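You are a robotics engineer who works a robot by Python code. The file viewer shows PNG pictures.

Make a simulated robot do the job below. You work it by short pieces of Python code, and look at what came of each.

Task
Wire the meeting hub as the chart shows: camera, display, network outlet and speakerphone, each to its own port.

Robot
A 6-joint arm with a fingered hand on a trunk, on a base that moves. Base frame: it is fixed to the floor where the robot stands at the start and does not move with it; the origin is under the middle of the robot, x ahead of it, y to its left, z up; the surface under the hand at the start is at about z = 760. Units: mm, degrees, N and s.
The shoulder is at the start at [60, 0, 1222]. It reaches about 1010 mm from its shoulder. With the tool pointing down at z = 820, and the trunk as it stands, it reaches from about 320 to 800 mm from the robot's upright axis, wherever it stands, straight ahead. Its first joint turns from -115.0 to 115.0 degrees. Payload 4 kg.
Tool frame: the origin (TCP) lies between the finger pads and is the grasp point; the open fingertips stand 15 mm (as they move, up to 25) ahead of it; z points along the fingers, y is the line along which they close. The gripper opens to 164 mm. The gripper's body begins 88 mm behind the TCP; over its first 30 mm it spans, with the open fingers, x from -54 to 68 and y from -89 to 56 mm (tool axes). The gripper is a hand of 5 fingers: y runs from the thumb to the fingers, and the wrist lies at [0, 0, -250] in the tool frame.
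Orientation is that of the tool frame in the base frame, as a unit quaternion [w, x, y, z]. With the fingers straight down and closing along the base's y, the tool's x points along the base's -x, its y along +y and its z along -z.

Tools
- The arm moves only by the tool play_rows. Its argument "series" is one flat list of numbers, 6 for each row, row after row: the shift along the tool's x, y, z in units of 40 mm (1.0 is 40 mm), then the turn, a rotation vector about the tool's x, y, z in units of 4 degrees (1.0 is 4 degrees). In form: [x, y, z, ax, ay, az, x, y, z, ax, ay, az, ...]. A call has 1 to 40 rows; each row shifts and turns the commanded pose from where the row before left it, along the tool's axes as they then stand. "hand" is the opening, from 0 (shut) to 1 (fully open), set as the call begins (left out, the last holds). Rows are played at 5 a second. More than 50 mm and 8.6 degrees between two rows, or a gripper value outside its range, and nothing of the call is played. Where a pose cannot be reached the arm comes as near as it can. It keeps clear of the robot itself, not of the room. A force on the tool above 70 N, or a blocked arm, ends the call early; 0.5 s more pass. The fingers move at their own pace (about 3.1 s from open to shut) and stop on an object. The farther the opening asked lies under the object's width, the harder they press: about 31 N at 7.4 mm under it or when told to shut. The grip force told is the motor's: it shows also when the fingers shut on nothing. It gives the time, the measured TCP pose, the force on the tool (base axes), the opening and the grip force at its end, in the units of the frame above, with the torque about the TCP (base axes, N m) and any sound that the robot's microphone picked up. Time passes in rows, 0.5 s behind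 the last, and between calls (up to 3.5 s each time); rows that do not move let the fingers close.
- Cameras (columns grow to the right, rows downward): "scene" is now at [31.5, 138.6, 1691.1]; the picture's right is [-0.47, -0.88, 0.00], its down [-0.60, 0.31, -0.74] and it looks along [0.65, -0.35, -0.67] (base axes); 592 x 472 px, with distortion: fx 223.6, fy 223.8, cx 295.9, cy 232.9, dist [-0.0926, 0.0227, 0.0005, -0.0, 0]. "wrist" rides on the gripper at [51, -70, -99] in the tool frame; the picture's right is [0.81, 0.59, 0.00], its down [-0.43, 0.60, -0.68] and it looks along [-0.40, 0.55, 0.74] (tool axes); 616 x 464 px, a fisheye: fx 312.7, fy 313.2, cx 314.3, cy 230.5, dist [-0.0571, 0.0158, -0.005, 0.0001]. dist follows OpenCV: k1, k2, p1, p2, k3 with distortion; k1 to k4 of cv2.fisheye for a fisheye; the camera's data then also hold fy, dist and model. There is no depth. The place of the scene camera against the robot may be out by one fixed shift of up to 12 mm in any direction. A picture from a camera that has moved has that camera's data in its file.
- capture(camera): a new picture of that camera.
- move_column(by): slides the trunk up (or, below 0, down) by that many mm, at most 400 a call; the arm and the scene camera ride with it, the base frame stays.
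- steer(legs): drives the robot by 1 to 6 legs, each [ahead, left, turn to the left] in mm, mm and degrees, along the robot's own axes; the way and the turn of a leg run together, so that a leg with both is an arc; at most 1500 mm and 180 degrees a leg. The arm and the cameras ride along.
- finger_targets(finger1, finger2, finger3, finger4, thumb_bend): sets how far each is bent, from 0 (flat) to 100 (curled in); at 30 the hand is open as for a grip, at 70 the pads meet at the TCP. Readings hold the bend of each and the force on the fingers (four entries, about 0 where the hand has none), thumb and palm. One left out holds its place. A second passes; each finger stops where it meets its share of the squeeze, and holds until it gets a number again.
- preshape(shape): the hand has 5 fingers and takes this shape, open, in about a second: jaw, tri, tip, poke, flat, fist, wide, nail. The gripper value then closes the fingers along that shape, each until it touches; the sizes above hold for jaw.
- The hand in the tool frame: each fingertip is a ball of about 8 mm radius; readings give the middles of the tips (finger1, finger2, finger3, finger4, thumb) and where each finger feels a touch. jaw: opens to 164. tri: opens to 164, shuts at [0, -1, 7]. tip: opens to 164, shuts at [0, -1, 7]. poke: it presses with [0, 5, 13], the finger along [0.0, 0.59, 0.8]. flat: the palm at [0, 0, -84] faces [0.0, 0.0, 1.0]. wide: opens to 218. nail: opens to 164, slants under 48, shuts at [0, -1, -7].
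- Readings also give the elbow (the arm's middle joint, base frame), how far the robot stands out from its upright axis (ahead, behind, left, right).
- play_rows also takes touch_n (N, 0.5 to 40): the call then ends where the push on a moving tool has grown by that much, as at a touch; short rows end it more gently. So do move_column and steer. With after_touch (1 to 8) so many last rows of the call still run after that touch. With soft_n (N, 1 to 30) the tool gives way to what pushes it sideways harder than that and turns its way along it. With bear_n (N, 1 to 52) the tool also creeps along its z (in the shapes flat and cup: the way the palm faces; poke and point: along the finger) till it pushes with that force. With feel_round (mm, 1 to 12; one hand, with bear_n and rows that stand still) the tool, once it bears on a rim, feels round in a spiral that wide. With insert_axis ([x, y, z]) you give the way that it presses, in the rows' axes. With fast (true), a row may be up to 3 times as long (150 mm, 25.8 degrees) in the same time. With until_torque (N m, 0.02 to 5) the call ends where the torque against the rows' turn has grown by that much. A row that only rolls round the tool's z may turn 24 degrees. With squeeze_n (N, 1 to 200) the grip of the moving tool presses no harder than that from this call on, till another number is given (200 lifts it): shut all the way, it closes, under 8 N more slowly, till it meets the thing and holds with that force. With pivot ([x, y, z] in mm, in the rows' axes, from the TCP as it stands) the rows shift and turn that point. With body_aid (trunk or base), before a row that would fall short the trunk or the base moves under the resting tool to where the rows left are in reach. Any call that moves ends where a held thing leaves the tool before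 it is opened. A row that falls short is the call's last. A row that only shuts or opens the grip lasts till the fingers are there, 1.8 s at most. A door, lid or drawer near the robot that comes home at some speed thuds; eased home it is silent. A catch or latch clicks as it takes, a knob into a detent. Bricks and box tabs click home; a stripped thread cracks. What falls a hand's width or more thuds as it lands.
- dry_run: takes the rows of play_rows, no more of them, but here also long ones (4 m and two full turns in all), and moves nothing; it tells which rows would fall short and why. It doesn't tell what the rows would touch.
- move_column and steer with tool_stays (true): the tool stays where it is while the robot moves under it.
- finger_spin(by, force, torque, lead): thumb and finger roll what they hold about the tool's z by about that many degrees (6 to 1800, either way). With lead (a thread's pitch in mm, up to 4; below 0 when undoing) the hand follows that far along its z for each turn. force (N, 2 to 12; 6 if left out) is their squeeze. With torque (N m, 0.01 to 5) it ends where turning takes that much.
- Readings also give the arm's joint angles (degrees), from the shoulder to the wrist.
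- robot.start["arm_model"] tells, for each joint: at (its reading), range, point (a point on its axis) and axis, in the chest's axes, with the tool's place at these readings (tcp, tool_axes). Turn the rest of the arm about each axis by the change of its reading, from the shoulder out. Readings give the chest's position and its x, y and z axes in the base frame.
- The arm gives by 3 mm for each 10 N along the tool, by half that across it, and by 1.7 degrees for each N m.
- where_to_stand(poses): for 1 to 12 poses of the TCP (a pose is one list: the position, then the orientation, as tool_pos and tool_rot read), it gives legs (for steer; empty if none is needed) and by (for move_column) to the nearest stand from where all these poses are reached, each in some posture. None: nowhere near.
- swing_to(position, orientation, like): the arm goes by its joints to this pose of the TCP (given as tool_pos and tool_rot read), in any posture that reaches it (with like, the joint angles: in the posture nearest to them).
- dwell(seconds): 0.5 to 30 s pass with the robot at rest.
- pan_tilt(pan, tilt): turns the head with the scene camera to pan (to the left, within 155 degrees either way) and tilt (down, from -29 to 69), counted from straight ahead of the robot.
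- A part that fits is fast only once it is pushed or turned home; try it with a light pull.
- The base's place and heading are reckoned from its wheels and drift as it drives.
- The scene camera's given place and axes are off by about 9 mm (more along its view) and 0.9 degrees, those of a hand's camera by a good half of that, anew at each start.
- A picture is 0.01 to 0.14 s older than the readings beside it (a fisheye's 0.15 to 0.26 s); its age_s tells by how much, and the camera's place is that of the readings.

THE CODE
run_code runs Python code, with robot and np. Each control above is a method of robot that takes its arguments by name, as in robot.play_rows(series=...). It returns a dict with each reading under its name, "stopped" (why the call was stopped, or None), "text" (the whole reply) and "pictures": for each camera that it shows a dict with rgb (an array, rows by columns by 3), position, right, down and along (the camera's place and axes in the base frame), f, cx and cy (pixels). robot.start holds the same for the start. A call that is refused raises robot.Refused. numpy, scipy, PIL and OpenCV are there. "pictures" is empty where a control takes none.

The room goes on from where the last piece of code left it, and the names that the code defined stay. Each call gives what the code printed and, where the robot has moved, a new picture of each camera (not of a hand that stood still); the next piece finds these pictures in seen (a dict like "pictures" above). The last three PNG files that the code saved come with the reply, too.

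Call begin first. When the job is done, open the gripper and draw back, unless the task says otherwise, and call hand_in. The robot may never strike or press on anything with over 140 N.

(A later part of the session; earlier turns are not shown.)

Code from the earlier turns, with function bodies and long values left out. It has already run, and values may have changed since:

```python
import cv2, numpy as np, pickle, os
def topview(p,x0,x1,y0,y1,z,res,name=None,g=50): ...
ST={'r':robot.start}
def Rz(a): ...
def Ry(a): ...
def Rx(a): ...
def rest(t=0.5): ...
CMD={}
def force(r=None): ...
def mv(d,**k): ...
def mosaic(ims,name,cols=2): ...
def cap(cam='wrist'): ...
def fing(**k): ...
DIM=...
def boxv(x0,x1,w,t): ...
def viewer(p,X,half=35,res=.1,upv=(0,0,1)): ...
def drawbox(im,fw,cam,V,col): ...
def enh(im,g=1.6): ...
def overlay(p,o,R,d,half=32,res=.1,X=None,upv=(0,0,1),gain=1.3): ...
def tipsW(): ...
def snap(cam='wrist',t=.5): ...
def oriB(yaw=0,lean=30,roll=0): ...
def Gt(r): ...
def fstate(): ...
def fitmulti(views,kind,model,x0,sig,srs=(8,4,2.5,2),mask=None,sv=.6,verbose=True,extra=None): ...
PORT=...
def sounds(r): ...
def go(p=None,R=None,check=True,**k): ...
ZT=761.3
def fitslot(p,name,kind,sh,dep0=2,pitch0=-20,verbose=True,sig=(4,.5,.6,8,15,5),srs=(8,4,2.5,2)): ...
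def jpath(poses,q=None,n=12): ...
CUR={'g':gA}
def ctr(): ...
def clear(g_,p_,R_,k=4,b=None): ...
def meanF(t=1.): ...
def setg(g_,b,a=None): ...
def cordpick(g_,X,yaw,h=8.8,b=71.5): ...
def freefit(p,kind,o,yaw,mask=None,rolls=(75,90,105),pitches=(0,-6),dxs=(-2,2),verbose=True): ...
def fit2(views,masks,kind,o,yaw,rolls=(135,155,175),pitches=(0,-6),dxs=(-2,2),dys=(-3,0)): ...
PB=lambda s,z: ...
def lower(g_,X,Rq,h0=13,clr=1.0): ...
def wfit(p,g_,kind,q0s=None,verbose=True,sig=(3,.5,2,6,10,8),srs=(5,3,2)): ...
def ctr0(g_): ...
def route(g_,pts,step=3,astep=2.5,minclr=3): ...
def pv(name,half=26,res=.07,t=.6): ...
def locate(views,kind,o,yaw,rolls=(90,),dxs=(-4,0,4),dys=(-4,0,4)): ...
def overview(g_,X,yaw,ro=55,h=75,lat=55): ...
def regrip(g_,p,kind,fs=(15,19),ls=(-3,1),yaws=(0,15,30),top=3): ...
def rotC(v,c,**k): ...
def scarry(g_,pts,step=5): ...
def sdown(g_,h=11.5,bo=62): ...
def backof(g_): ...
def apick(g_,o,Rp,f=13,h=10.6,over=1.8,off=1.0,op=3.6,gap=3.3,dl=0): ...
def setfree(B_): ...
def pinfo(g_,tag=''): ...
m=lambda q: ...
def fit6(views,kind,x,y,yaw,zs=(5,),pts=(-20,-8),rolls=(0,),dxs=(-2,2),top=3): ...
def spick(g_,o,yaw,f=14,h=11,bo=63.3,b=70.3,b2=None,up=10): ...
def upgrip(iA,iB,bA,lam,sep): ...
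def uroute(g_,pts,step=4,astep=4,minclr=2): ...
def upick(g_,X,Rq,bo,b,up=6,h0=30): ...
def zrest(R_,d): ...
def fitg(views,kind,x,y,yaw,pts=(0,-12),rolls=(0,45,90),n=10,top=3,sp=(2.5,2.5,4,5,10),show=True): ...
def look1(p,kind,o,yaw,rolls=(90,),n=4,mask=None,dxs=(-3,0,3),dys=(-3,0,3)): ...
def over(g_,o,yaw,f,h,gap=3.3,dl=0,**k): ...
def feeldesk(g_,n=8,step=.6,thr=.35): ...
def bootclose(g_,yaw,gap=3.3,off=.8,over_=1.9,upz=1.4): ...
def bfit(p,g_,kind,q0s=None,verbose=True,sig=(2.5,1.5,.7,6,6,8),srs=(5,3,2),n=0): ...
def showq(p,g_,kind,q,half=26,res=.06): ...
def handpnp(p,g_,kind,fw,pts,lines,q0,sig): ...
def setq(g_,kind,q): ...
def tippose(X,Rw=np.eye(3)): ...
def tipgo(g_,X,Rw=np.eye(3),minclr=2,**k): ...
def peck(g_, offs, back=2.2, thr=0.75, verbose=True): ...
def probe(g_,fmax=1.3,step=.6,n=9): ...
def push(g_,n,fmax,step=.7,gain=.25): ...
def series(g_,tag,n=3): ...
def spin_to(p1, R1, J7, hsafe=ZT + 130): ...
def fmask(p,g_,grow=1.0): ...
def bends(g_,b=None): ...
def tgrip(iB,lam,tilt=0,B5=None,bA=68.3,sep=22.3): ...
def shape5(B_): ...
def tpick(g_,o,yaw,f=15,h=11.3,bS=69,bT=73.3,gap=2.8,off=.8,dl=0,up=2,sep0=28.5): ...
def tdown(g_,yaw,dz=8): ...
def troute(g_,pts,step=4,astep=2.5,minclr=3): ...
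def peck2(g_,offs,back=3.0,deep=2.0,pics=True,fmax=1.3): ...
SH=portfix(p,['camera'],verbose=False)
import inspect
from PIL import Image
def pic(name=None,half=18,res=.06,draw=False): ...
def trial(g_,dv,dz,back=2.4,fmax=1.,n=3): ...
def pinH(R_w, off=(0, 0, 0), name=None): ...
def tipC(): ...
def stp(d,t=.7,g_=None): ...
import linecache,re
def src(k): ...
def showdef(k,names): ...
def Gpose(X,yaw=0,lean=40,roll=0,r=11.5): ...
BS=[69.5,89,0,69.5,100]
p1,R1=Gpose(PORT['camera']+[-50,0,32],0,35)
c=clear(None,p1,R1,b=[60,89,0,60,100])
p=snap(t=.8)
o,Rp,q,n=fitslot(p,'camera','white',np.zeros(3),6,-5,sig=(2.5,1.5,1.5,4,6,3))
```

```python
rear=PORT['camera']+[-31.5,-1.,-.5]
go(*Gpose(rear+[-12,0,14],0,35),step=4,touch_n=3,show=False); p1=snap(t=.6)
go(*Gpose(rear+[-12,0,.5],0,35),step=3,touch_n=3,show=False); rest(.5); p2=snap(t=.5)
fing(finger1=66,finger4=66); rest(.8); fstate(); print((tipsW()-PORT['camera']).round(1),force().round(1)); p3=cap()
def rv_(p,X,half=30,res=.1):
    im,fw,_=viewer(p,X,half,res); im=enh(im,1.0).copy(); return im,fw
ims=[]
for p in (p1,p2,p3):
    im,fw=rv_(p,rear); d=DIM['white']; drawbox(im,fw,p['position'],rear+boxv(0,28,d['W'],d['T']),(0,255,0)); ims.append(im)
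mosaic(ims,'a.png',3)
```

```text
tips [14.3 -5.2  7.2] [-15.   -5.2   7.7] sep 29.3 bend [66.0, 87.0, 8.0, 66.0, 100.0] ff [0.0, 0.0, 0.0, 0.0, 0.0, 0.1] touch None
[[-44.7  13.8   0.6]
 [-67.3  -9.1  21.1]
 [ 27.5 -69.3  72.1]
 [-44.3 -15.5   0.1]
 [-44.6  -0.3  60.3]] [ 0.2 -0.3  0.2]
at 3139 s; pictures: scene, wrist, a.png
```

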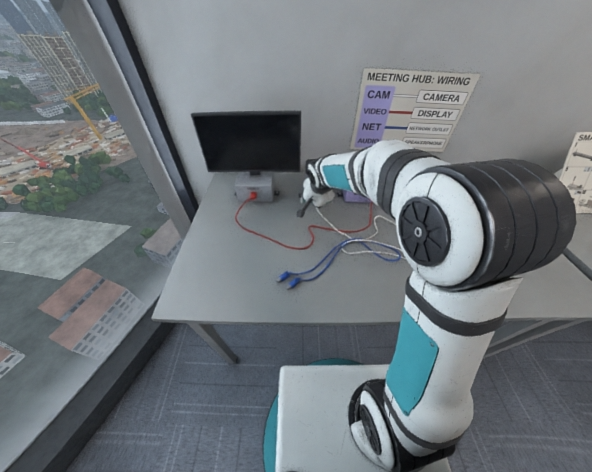

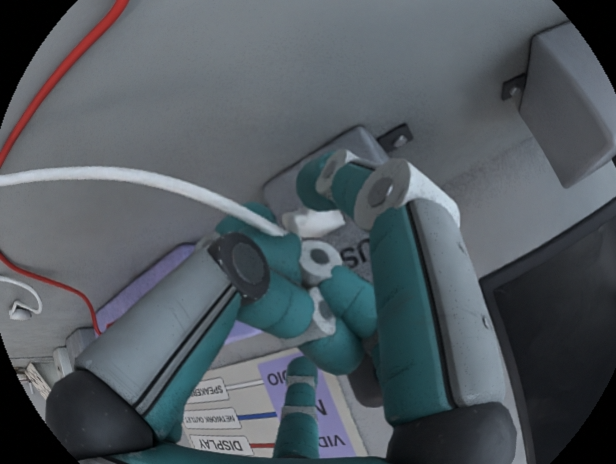

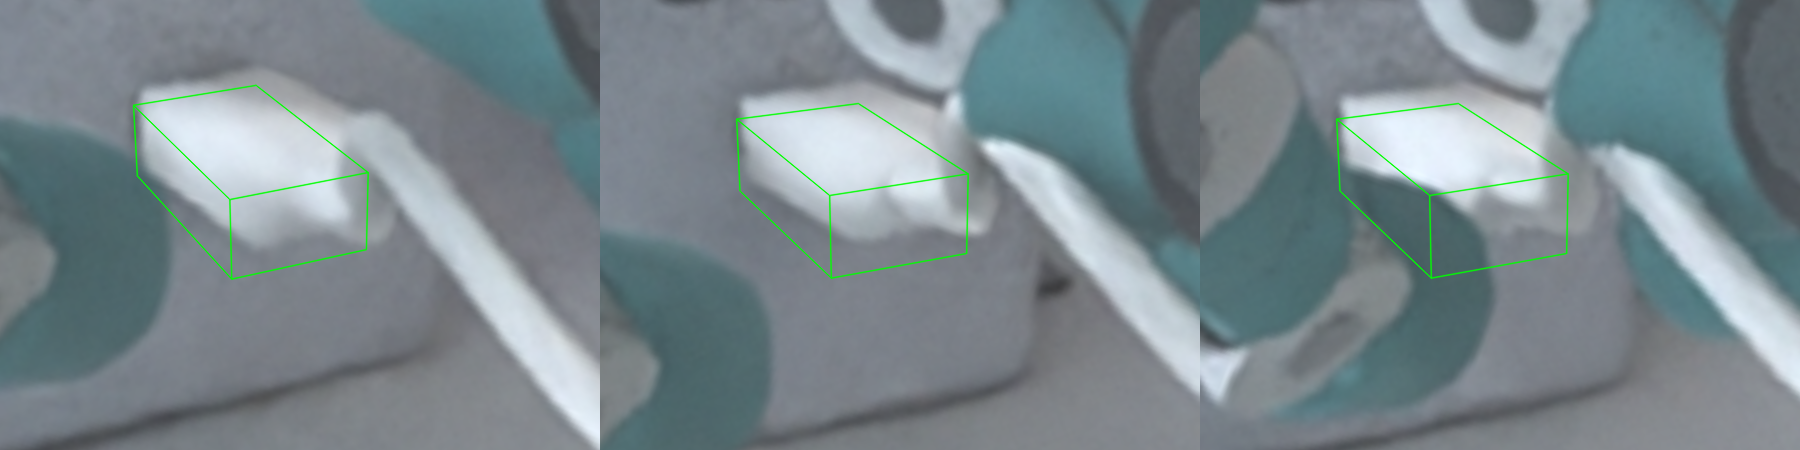

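```python
def fitin(views,name,kind,dep=6,q0=(0,0,0,0,0),sig=(1.5,2,2,4,5,3),srs=(8,5,3,2)):
    d=DIM[kind]
    def m(q):
        R=Rz(q[3])@Ry(q[4])@Rx(q[5]); return [(PORT[name]+np.array([0,q[1],q[2]])+R@[q[0]-d['tl'],0,0],R,d)]
    q,_=fitmulti(views,kind,m,[dep,*q0],sig,srs=srs,sv=.5,verbose=False); o,R,_=m(q)[0]
    print('dep,v,z',q[:3].round(1),'ypr',q[3:].round(1),'rear',(o+R@[-d['L'],0,0]-PORT[name]).round(1)); return o,R
o,Rp=fitin([p1,p2],'camera','white',6,(-.5,1.5,3,3,0))
mosaic([overlay(p,o,Rp,DIM['white'],30,.1) for p in (p1,p2)],'a.png',2)
```

```text
dep,v,z [ 2.2 -0.4  2. ] ypr [ 2.3  4.7 -1.9] rear [-34.6  -1.8   4.8]
at 3139 s; pictures: a.png
```

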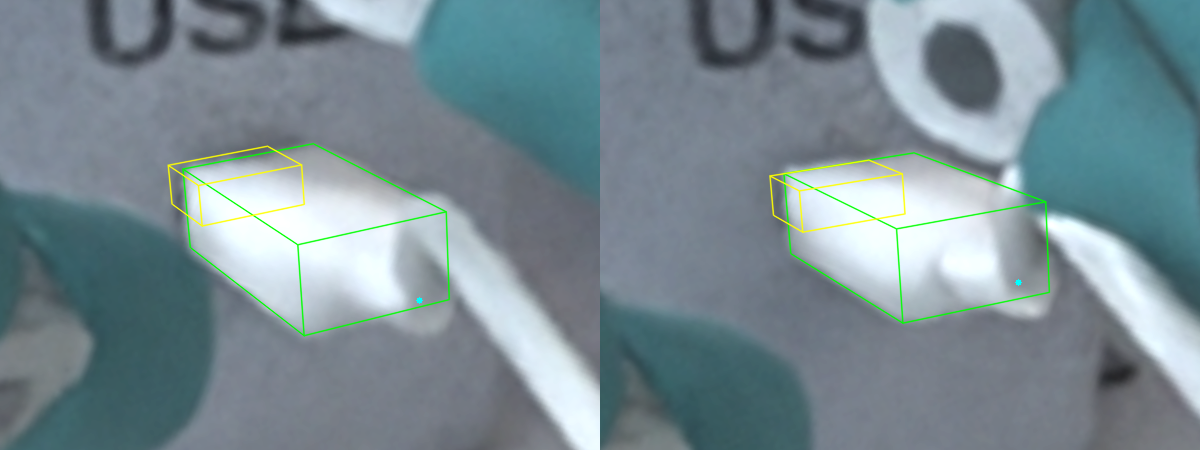

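```python
def shove(n,step=1.,fmax=14,gain=.25,t=.5):
    for i in range(n):
        F=force(); r=mv([step,*np.clip(gain*F[1:]*(abs(F[1:])>1.),-.4,.4)],step=1,show=False); s='snap' in r['text'] or 'click' in r['text']; Fm=force()
        r=rest(t); s=s or 'snap' in r['text'] or 'click' in r['text']; F=force(); tp=np.array(r['fingertips']); W=tipsW()[[0,3]].mean(0)-PORT[CUR['port']]
        print(i,'F',F.round(1),'ff',r['finger forces'][0],r['finger forces'][3],'sep',np.linalg.norm(tp[0]-tp[3]).round(1),'mid',W.round(1),'SNAP' if s else '')
        if s or -F[0]>fmax or max(abs(F[1:]))>4.5: return s
    return False
mv([0,-2,2.8],step=1,show=False); fing(finger1=68.2,finger4=68.2); rest(.8); fstate(); print(force().round(1)); pa=cap()
s=shove(14,fmax=9); pb=cap()
mosaic([rv_(p,rear,36,.1)[0] for p in (pa,pb)],'a.png',2)
```

```text
tips [12.2 -3.8  6.8] [-11.7  -3.9   6.7] sep 23.9 bend [68.0, 87.0, 8.0, 68.0, 100.0] ff [0.0, 0.0, 0.0, 0.2, 0.1, 0.0] touch None
[ 0.1 -0.1 -0.1]
0 F [ 0.4 -0.1  0.1] ff 0.0 0.0 sep 23.9 mid [-42.8  -1.5   3.1] 
1 F [ 0. -0.  0.] ff 0.1 0.1 sep 23.5 mid [-41.6  -2.5   4.1] 
2 F [ 0.2 -0.1 -0.1] ff 0.1 0.2 sep 23.5 mid [-40.   -2.8   4.5] 
3 F [-0.2 -0.1  0.3] ff 0.1 0.1 sep 23.5 mid [-40.   -1.7   3.9] 
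4 F [-0.2 -0.3  0.1] ff 0.1 0.1 sep 22.3 mid [-38.4  -3.8   2.9] 
5 F [-1.5 -0.4 -0. ] ff 0.6 1.9 sep 25.4 mid [-36.6  -1.9   3.8] 
6 F [-2.9 -0.4  0. ] ff 1.1 1.9 sep 25.3 mid [-36.7  -1.8   3.2] 
7 F [-4.  -0.7  0.1] ff 1.1 3.2 sep 25.3 mid [-36.   -3.3   3.6] 
8 F [-6.1 -1.7  0.4] ff 2.5 6.2 sep 19.2 mid [-38.8  -4.2   4.5] 
t 3152.5 pos [845.2 298.6 815.6] dcmd [0. 0. 0.] [0. 0. 0.] F [-6.2  2.1 -0.4] w 41.9 J [-12  15   0 105 -15  26  23] STOP: stopped in row 2: the held thing left the tool; the commanded pose is now the measured one []
9 F [-10.6   0.1   0.3] ff 6.2 3.7 sep 21.0 mid [-36.8   2.3   4.2]
at 3154 s; pictures: scene, wrist, a.png
```

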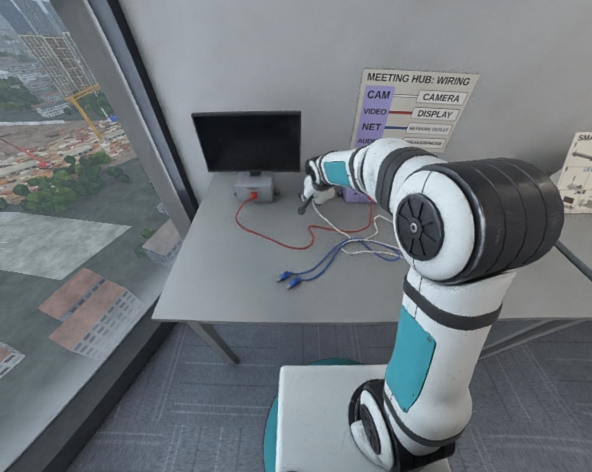

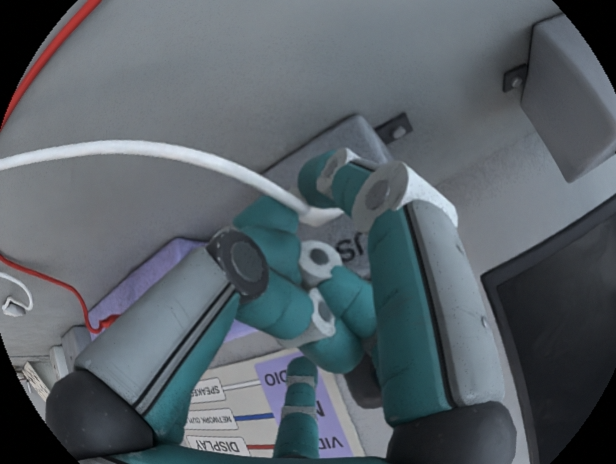

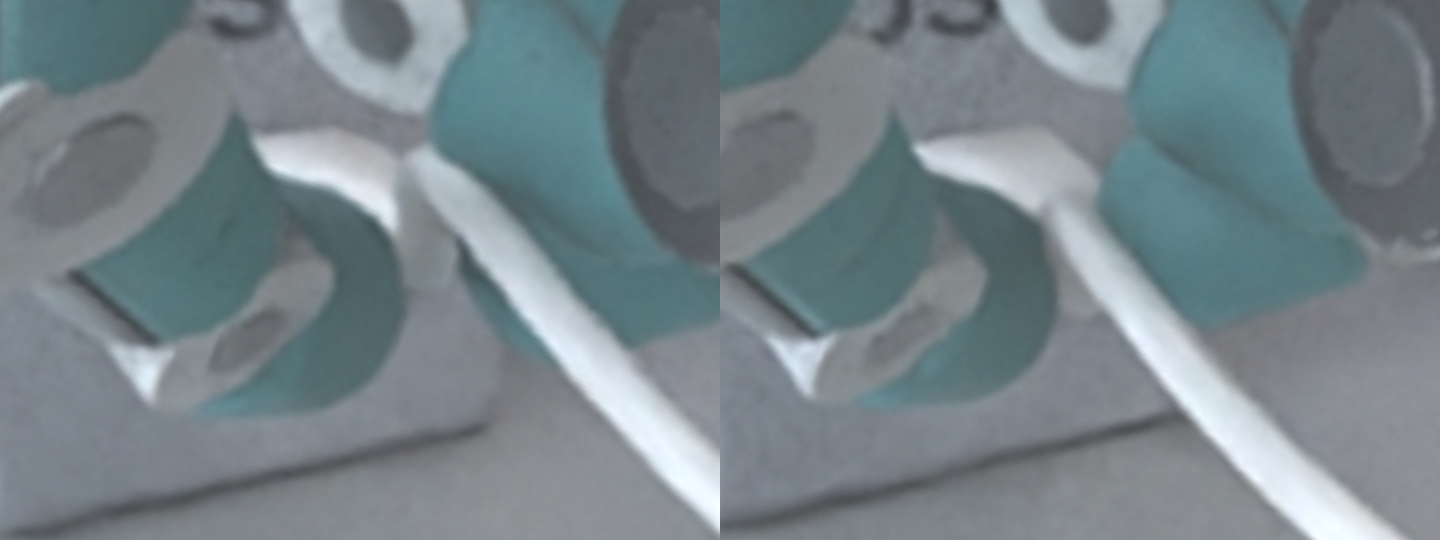

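```python
rest(.6); fstate(); print((tipsW()-PORT['camera']).round(1),force().round(1)); p=cap()
Image.fromarray(p['rgb']).resize((1232,928),Image.LANCZOS).save('w.png')
```

```text
tips [10.5 -8.5  6.2] [-14.1  -3.6   8.1] sep 25.2 bend [68.0, 87.0, 8.0, 66.0, 99.0] ff [7.0, 0.0, 0.0, 0.1, 0.0, 0.0] touch [[8.3, -2.6, 9.7], None, None, None, None]
[[-37.9   7.3   1.7]
 [-56.9 -11.8  22.8]
 [ 37.9 -72.   73.9]
 [-32.7 -17.3   2.8]
 [-35.5  -3.4  62.1]] [-10.    0.8   0.3]
at 3155 s; pictures: scene, wrist, w.png
```

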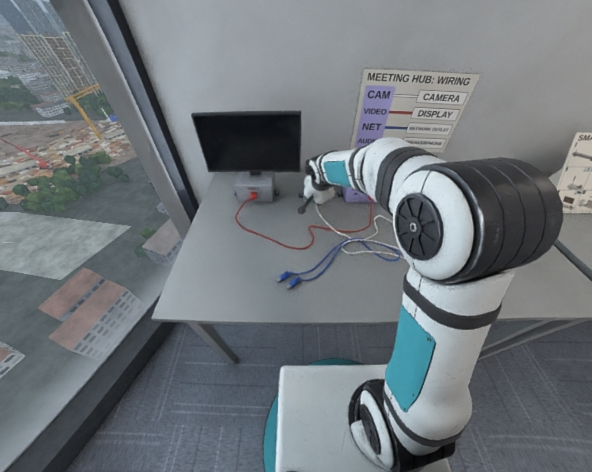

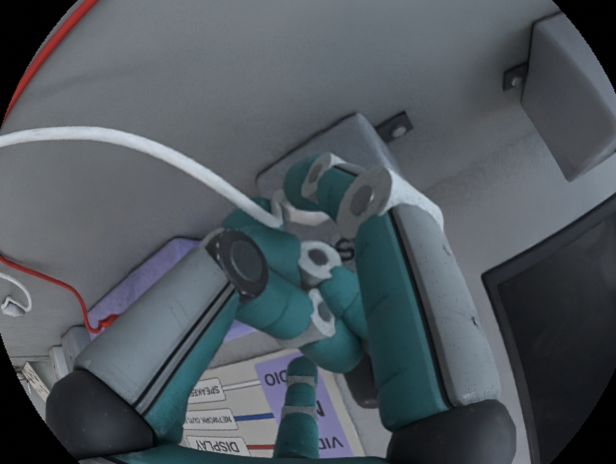

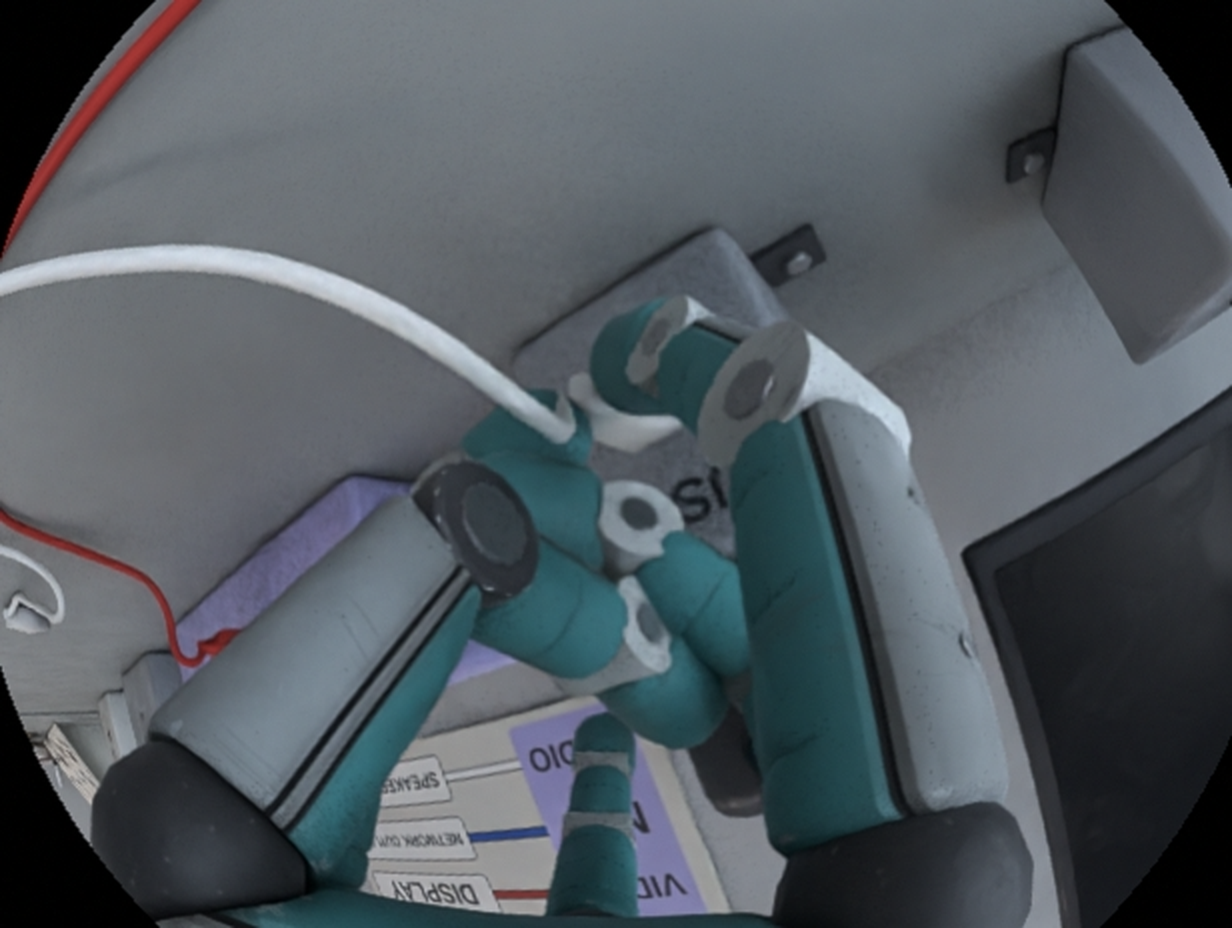

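```python
for i in range(8):
    mv([-1,0,0],step=1,show=False); rest(.5)
    if force()[0]>-.8: break
mv([-1,0,0],step=1,show=False); rest(.5); fstate(); print((tipsW()-PORT['camera']).round(1)[[0,3]],force().round(1))
fing(finger1=70,finger4=70); rest(.8); fstate(); print((tipsW()-PORT['camera']).round(1)[[0,3]],force().round(1)); pa=cap()
s=shove(10,fmax=11); pb=cap(); fstate()
mosaic([rv_(p,rear,36,.1)[0] for p in (pa,pb)],'a.png',2)
```

```text
t 3157.1 pos [851.9 294.8 816.4] dcmd [0. 0. 0.] [0. 0. 0.] F [ 2.9 -0.9  0. ] w 53.1 J [-12  16   0 104 -15  26  23] STOP: stopped in row 1: the held thing left the tool; the commanded pose is now the measured one []
t 3158.4 pos [847.9 297.1 817.4] dcmd [0. 0. 0.] [0. 0. 0.] F [-0.2 -0.7  0.6] w 51.5 J [-12  16   0 105 -15  26  23] STOP: stopped in row 4: the held thing left the tool; the commanded pose is now the measured one []
tips [ -2.6 -19.1   3.4] [-11.3  -3.8   7.1] sep 18.0 bend [72.0, 87.0, 8.0, 68.0, 100.0] ff [0.0, 0.0, 0.0, 0.0, 0.0, 0.0] touch None
[[-49.6  -6.6  -1.8]
 [-34.9 -15.2   3.9]] [ 0.2  0.1 -0.1]
tips [ 8.2 -3.7  7.1] [-7.8 -3.2  6.9] sep 16.0 bend [70.0, 87.0, 8.0, 70.0, 100.0] ff [0.0, 0.0, 0.0, 0.1, 0.0, 0.0] touch None
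[[-34.9   4.3   3.9]
 [-34.5 -11.7   4.3]] [ 0.  -0.2 -0. ]
0 F [-0.   0.1  0.2] ff 0.0 0.0 sep 16.0 mid [-33.8  -3.9   2.1] 
1 F [-0.1 -0.1  0.3] ff 0.0 0.0 sep 16.0 mid [-32.   -3.5   4.4] 
2 F [-0.1 -0.3 -0.4] ff 0.1 0.0 sep 16.0 mid [-32.   -3.8   3.4] 
3 F [0.2 0.3 0. ] ff 0.0 0.1 sep 16.0 mid [-30.1  -3.6   4.5] 
4 F [-0.1  0.  -0.3] ff 0.0 0.0 sep 16.0 mid [-30.2  -3.1   5. ] 
5 F [-0.1 -0.1  0. ] ff 0.1 0.1 sep 16.0 mid [-28.4  -4.3   4.5] 
6 F [-0.3 -0.2  0.3] ff 0.0 0.0 sep 16.0 mid [-26.3  -4.1   4. ] 
7 F [-0.2 -0.1 -0.2] ff 0.1 0.0 sep 16.0 mid [-26.1  -3.    4.6] 
8 F [-0.3  0.2 -0.1] ff 0.0 0.0 sep 16.0 mid [-25.4  -3.3   4.3] 
9 F [ 0.  -0.1 -0.3] ff 0.0 0.1 sep 16.0 mid [-24.6  -2.9   2.7] 
tips [ 8.2 -3.7  7.1] [-7.8 -3.2  6.9] sep 16.0 bend [70.0, 87.0, 8.0, 70.0, 99.0] ff [0.0, 0.0, 0.1, 0.1, 0.0, 0.0] touch None
at 3172 s; pictures: scene, wrist, a.png
```

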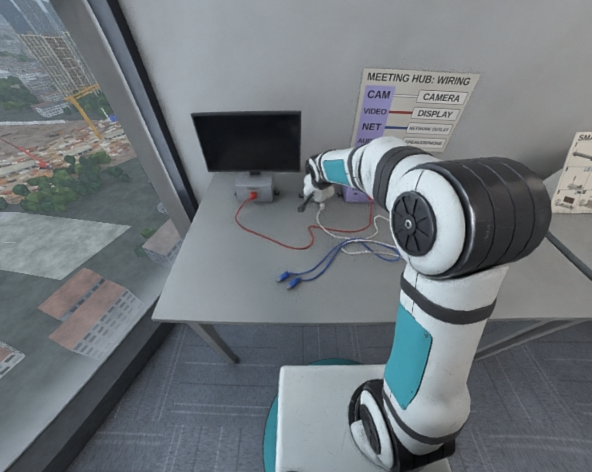

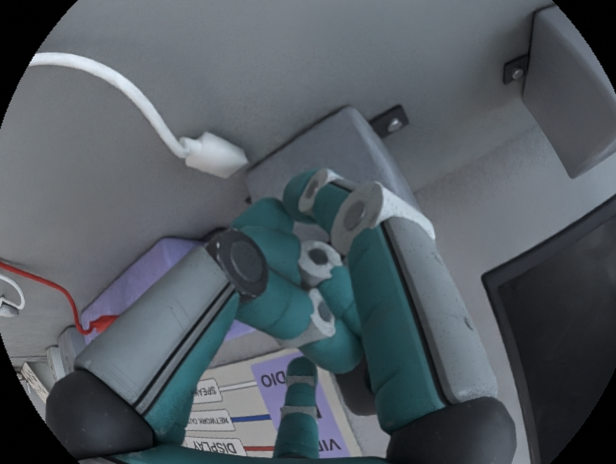

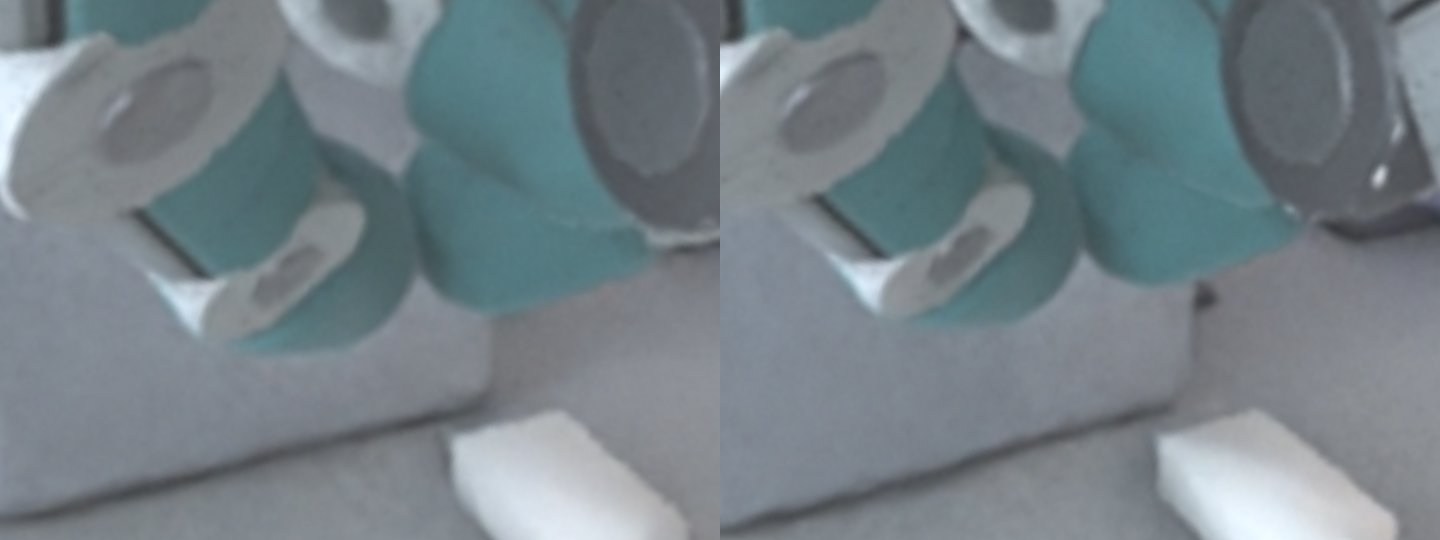

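```python
fing(finger1=60,finger4=60); mv([-25,0,15],step=4,touch_n=3,show=False); mv([-30,0,45],step=8,show=False); va=snap(t=.6)
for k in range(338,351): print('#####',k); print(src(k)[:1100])
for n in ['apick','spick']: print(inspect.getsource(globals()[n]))
```

```text
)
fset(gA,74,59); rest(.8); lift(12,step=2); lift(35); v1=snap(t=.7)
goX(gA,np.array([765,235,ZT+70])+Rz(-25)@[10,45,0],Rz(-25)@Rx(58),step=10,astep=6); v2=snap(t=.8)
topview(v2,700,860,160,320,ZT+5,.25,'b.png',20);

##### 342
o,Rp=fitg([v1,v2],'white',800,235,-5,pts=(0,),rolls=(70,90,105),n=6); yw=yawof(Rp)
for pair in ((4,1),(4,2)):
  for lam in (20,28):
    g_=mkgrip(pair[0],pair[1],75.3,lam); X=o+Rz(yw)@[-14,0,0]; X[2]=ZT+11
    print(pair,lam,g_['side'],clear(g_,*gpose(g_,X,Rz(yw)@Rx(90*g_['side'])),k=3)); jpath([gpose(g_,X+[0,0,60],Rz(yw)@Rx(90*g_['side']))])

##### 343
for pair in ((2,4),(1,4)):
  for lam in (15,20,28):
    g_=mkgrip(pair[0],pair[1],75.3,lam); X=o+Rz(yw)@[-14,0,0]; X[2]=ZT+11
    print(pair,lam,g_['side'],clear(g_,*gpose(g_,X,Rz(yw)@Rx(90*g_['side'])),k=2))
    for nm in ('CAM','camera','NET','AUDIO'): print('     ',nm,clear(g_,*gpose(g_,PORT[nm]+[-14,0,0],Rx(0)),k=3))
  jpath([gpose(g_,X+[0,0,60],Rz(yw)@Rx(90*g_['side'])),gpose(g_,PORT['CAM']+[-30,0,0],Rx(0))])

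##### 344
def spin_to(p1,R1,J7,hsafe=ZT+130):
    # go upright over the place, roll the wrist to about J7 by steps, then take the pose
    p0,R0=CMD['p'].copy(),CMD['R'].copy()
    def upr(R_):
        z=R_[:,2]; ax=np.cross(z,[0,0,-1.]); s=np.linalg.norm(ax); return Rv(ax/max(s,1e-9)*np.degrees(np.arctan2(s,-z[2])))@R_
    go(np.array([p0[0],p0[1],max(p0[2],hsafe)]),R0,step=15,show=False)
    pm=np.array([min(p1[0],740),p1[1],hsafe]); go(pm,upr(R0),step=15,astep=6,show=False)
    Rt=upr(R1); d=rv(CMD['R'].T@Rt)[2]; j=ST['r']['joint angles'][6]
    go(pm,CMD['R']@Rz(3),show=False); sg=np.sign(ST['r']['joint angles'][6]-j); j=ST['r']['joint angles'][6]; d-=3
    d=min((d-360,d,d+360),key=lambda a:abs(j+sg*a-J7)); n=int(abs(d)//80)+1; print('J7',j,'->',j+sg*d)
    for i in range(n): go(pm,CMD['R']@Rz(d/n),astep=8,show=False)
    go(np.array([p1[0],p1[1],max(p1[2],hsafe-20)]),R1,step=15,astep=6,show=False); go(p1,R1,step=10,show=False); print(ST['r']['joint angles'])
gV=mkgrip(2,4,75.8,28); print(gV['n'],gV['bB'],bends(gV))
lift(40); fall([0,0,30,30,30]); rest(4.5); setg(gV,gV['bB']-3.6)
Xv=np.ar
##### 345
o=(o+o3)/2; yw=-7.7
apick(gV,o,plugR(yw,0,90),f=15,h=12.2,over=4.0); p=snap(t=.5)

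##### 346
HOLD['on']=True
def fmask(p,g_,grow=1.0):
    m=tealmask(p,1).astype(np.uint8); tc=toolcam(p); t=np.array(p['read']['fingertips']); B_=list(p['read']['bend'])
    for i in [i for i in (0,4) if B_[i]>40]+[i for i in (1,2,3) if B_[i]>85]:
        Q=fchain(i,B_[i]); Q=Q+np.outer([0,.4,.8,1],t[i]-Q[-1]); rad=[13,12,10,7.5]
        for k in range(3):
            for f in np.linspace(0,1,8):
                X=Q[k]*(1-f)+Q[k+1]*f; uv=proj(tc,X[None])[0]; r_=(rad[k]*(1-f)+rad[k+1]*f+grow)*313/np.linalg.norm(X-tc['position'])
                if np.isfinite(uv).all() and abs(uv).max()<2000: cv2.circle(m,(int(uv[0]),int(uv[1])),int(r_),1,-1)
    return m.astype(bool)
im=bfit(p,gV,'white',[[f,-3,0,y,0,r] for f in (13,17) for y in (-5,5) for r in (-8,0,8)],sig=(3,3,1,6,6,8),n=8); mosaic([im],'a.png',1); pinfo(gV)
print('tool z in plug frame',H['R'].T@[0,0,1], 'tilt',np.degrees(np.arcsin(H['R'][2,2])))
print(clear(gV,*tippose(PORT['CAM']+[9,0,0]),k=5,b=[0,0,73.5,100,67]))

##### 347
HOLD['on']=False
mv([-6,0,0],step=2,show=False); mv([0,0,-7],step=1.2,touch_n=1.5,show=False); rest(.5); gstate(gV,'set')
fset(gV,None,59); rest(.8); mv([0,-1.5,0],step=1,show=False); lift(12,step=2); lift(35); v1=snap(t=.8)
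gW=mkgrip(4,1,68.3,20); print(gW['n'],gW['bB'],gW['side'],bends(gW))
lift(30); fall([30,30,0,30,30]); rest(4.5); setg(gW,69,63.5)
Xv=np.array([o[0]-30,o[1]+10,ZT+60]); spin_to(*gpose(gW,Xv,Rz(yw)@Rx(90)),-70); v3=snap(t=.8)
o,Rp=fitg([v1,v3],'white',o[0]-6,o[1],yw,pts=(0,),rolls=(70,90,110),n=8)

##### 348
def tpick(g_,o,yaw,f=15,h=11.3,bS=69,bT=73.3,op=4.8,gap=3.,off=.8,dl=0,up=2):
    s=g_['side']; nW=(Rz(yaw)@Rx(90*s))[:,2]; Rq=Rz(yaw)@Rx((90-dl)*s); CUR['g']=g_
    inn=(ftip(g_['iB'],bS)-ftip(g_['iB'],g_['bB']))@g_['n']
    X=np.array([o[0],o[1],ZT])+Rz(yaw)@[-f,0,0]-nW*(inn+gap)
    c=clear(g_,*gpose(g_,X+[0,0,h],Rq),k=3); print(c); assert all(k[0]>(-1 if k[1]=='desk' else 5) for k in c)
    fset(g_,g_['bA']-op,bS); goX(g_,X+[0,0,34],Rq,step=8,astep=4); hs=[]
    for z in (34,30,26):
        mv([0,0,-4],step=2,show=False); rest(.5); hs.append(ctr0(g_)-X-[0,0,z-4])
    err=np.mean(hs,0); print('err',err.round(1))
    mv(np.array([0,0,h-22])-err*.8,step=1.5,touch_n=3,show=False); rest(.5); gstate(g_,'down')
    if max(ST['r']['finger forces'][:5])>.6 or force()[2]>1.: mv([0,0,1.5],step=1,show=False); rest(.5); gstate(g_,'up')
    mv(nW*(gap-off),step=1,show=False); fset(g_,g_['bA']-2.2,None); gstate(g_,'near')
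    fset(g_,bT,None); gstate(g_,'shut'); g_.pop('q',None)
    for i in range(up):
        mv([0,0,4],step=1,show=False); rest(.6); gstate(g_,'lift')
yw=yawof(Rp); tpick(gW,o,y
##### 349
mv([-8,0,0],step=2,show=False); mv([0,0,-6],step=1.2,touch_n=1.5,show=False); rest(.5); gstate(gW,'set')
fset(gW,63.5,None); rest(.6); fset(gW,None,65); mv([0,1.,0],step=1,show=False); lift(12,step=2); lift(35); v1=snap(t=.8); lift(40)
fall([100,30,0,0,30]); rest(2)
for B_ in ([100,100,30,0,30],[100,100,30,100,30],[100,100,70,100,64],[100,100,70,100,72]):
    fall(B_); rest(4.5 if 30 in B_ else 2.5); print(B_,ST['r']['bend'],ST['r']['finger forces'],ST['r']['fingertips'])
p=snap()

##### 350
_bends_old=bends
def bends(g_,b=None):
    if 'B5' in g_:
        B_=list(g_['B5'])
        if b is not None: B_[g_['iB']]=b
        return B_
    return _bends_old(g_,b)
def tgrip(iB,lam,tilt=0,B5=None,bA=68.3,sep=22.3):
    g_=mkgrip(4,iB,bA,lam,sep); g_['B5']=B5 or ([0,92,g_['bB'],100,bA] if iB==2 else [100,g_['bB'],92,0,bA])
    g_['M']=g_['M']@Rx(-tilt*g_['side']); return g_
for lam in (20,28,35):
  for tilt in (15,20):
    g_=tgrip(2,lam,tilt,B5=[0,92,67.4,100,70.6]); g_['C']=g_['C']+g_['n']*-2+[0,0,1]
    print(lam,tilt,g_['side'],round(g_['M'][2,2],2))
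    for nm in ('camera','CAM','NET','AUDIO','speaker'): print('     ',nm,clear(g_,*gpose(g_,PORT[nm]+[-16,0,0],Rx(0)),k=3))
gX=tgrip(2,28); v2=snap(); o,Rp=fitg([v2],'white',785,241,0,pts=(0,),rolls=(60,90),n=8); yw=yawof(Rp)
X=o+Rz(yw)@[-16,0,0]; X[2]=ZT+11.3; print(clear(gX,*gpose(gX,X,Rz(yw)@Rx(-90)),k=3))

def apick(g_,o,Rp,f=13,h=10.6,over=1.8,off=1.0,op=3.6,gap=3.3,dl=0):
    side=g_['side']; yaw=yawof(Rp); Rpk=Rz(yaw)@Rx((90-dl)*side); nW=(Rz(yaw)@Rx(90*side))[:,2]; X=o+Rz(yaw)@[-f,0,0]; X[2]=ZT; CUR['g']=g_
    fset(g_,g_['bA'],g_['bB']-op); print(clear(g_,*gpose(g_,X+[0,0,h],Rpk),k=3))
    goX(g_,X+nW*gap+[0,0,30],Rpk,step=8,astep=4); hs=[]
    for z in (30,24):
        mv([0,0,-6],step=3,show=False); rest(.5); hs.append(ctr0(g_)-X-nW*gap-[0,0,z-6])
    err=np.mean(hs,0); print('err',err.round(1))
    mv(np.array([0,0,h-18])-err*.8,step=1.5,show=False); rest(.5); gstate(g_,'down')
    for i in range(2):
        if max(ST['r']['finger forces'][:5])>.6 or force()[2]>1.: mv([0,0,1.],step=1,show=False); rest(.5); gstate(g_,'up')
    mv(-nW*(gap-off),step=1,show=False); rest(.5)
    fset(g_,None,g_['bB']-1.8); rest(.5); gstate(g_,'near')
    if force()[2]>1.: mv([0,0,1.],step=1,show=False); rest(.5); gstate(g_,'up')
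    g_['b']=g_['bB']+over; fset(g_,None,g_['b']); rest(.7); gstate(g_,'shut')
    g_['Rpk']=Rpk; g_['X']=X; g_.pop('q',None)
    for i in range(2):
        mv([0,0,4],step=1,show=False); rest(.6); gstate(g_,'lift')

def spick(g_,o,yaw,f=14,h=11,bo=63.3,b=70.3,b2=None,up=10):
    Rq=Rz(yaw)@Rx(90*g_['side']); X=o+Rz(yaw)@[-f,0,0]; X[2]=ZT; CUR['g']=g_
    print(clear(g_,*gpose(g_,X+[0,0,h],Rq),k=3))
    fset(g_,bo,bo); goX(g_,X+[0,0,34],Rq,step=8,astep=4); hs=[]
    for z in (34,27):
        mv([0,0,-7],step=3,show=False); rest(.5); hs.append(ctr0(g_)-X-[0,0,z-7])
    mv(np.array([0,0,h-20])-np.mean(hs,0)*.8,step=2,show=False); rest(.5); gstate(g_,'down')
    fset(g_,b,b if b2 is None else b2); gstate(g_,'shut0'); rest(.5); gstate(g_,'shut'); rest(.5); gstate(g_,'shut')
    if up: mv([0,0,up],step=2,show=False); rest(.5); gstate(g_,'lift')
at 3178 s; pictures: scene, wrist
```

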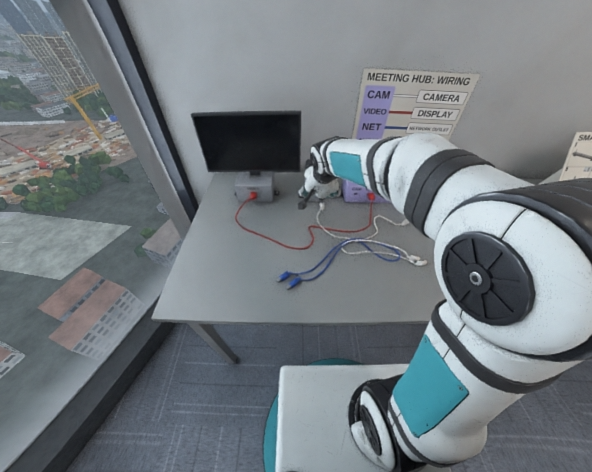

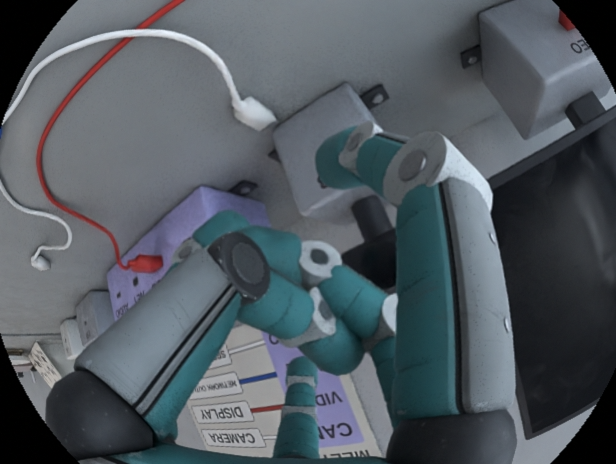

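```python
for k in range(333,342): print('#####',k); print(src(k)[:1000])
go(*Gpose([790,330,ZT+100],-10,5),step=8,astep=4,show=False); vb=snap(t=.7)
topview(vb,700,900,160,360,ZT+4,.25,'b.png',20);
```

```text
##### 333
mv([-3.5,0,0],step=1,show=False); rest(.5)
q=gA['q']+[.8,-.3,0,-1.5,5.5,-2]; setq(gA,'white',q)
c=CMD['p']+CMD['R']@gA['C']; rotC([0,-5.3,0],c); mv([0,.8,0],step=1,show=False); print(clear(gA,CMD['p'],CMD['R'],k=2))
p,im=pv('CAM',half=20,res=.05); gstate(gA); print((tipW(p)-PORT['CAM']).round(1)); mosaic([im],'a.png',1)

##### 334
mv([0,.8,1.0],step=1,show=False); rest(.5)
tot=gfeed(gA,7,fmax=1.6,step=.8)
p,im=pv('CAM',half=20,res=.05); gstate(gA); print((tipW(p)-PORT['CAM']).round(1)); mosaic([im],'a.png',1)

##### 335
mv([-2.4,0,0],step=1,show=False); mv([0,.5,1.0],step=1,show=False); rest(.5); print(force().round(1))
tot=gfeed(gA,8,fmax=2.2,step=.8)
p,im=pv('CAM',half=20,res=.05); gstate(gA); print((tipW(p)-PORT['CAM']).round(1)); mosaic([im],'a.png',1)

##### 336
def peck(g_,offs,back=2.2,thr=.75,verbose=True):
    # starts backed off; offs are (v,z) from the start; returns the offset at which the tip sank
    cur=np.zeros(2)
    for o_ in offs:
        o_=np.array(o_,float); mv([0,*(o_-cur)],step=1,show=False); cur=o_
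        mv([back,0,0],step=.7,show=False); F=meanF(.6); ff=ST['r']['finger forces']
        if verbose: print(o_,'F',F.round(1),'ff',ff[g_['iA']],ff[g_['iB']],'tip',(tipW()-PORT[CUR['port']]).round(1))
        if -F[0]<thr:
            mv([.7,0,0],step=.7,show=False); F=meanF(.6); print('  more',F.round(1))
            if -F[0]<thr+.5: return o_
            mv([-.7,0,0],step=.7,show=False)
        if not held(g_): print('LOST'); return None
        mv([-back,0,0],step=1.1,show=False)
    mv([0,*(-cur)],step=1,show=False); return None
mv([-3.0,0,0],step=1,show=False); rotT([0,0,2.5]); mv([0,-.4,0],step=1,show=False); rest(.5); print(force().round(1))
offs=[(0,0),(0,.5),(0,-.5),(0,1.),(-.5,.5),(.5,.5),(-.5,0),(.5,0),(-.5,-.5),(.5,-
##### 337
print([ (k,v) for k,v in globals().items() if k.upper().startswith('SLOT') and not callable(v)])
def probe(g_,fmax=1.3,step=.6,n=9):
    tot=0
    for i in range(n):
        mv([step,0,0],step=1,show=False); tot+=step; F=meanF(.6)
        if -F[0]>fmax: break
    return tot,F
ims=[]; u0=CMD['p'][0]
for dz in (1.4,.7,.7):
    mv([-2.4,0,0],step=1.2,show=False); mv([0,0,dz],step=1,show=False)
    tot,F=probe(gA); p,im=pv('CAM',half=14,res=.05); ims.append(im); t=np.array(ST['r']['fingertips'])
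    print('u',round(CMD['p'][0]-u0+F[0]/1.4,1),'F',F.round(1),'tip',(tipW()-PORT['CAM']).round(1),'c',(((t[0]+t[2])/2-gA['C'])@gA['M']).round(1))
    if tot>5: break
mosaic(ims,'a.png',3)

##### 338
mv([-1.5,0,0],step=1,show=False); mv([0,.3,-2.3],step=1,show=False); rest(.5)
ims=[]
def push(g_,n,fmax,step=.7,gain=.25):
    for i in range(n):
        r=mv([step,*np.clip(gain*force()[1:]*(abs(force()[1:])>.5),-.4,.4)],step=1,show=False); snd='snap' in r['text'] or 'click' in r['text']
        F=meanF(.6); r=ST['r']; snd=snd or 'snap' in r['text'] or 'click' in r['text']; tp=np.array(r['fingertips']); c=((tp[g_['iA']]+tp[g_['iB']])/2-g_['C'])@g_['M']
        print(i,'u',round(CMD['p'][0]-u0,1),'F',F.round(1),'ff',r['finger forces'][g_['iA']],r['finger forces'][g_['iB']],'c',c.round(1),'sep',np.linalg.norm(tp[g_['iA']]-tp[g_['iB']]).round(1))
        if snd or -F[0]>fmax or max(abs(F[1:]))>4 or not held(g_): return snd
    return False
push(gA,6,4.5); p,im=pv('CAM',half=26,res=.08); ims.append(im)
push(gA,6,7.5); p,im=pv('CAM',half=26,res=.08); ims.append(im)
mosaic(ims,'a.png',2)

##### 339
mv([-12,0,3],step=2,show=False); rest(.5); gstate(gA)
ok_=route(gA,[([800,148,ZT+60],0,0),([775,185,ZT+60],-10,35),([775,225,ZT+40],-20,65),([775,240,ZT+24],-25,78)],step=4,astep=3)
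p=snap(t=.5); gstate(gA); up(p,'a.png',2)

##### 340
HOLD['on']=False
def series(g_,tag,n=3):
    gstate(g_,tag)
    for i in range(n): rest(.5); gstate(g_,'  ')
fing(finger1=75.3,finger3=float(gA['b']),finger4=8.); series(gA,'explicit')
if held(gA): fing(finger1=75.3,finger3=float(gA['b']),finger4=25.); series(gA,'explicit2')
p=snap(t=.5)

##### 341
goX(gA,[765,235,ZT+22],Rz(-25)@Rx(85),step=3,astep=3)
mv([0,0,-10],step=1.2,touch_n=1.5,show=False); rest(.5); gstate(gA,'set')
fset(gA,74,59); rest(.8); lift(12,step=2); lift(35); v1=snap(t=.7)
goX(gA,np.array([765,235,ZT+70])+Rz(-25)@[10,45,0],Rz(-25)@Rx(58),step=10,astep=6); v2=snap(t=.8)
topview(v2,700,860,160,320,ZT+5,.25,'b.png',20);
at 3180 s; pictures: scene, wrist, b.png
```

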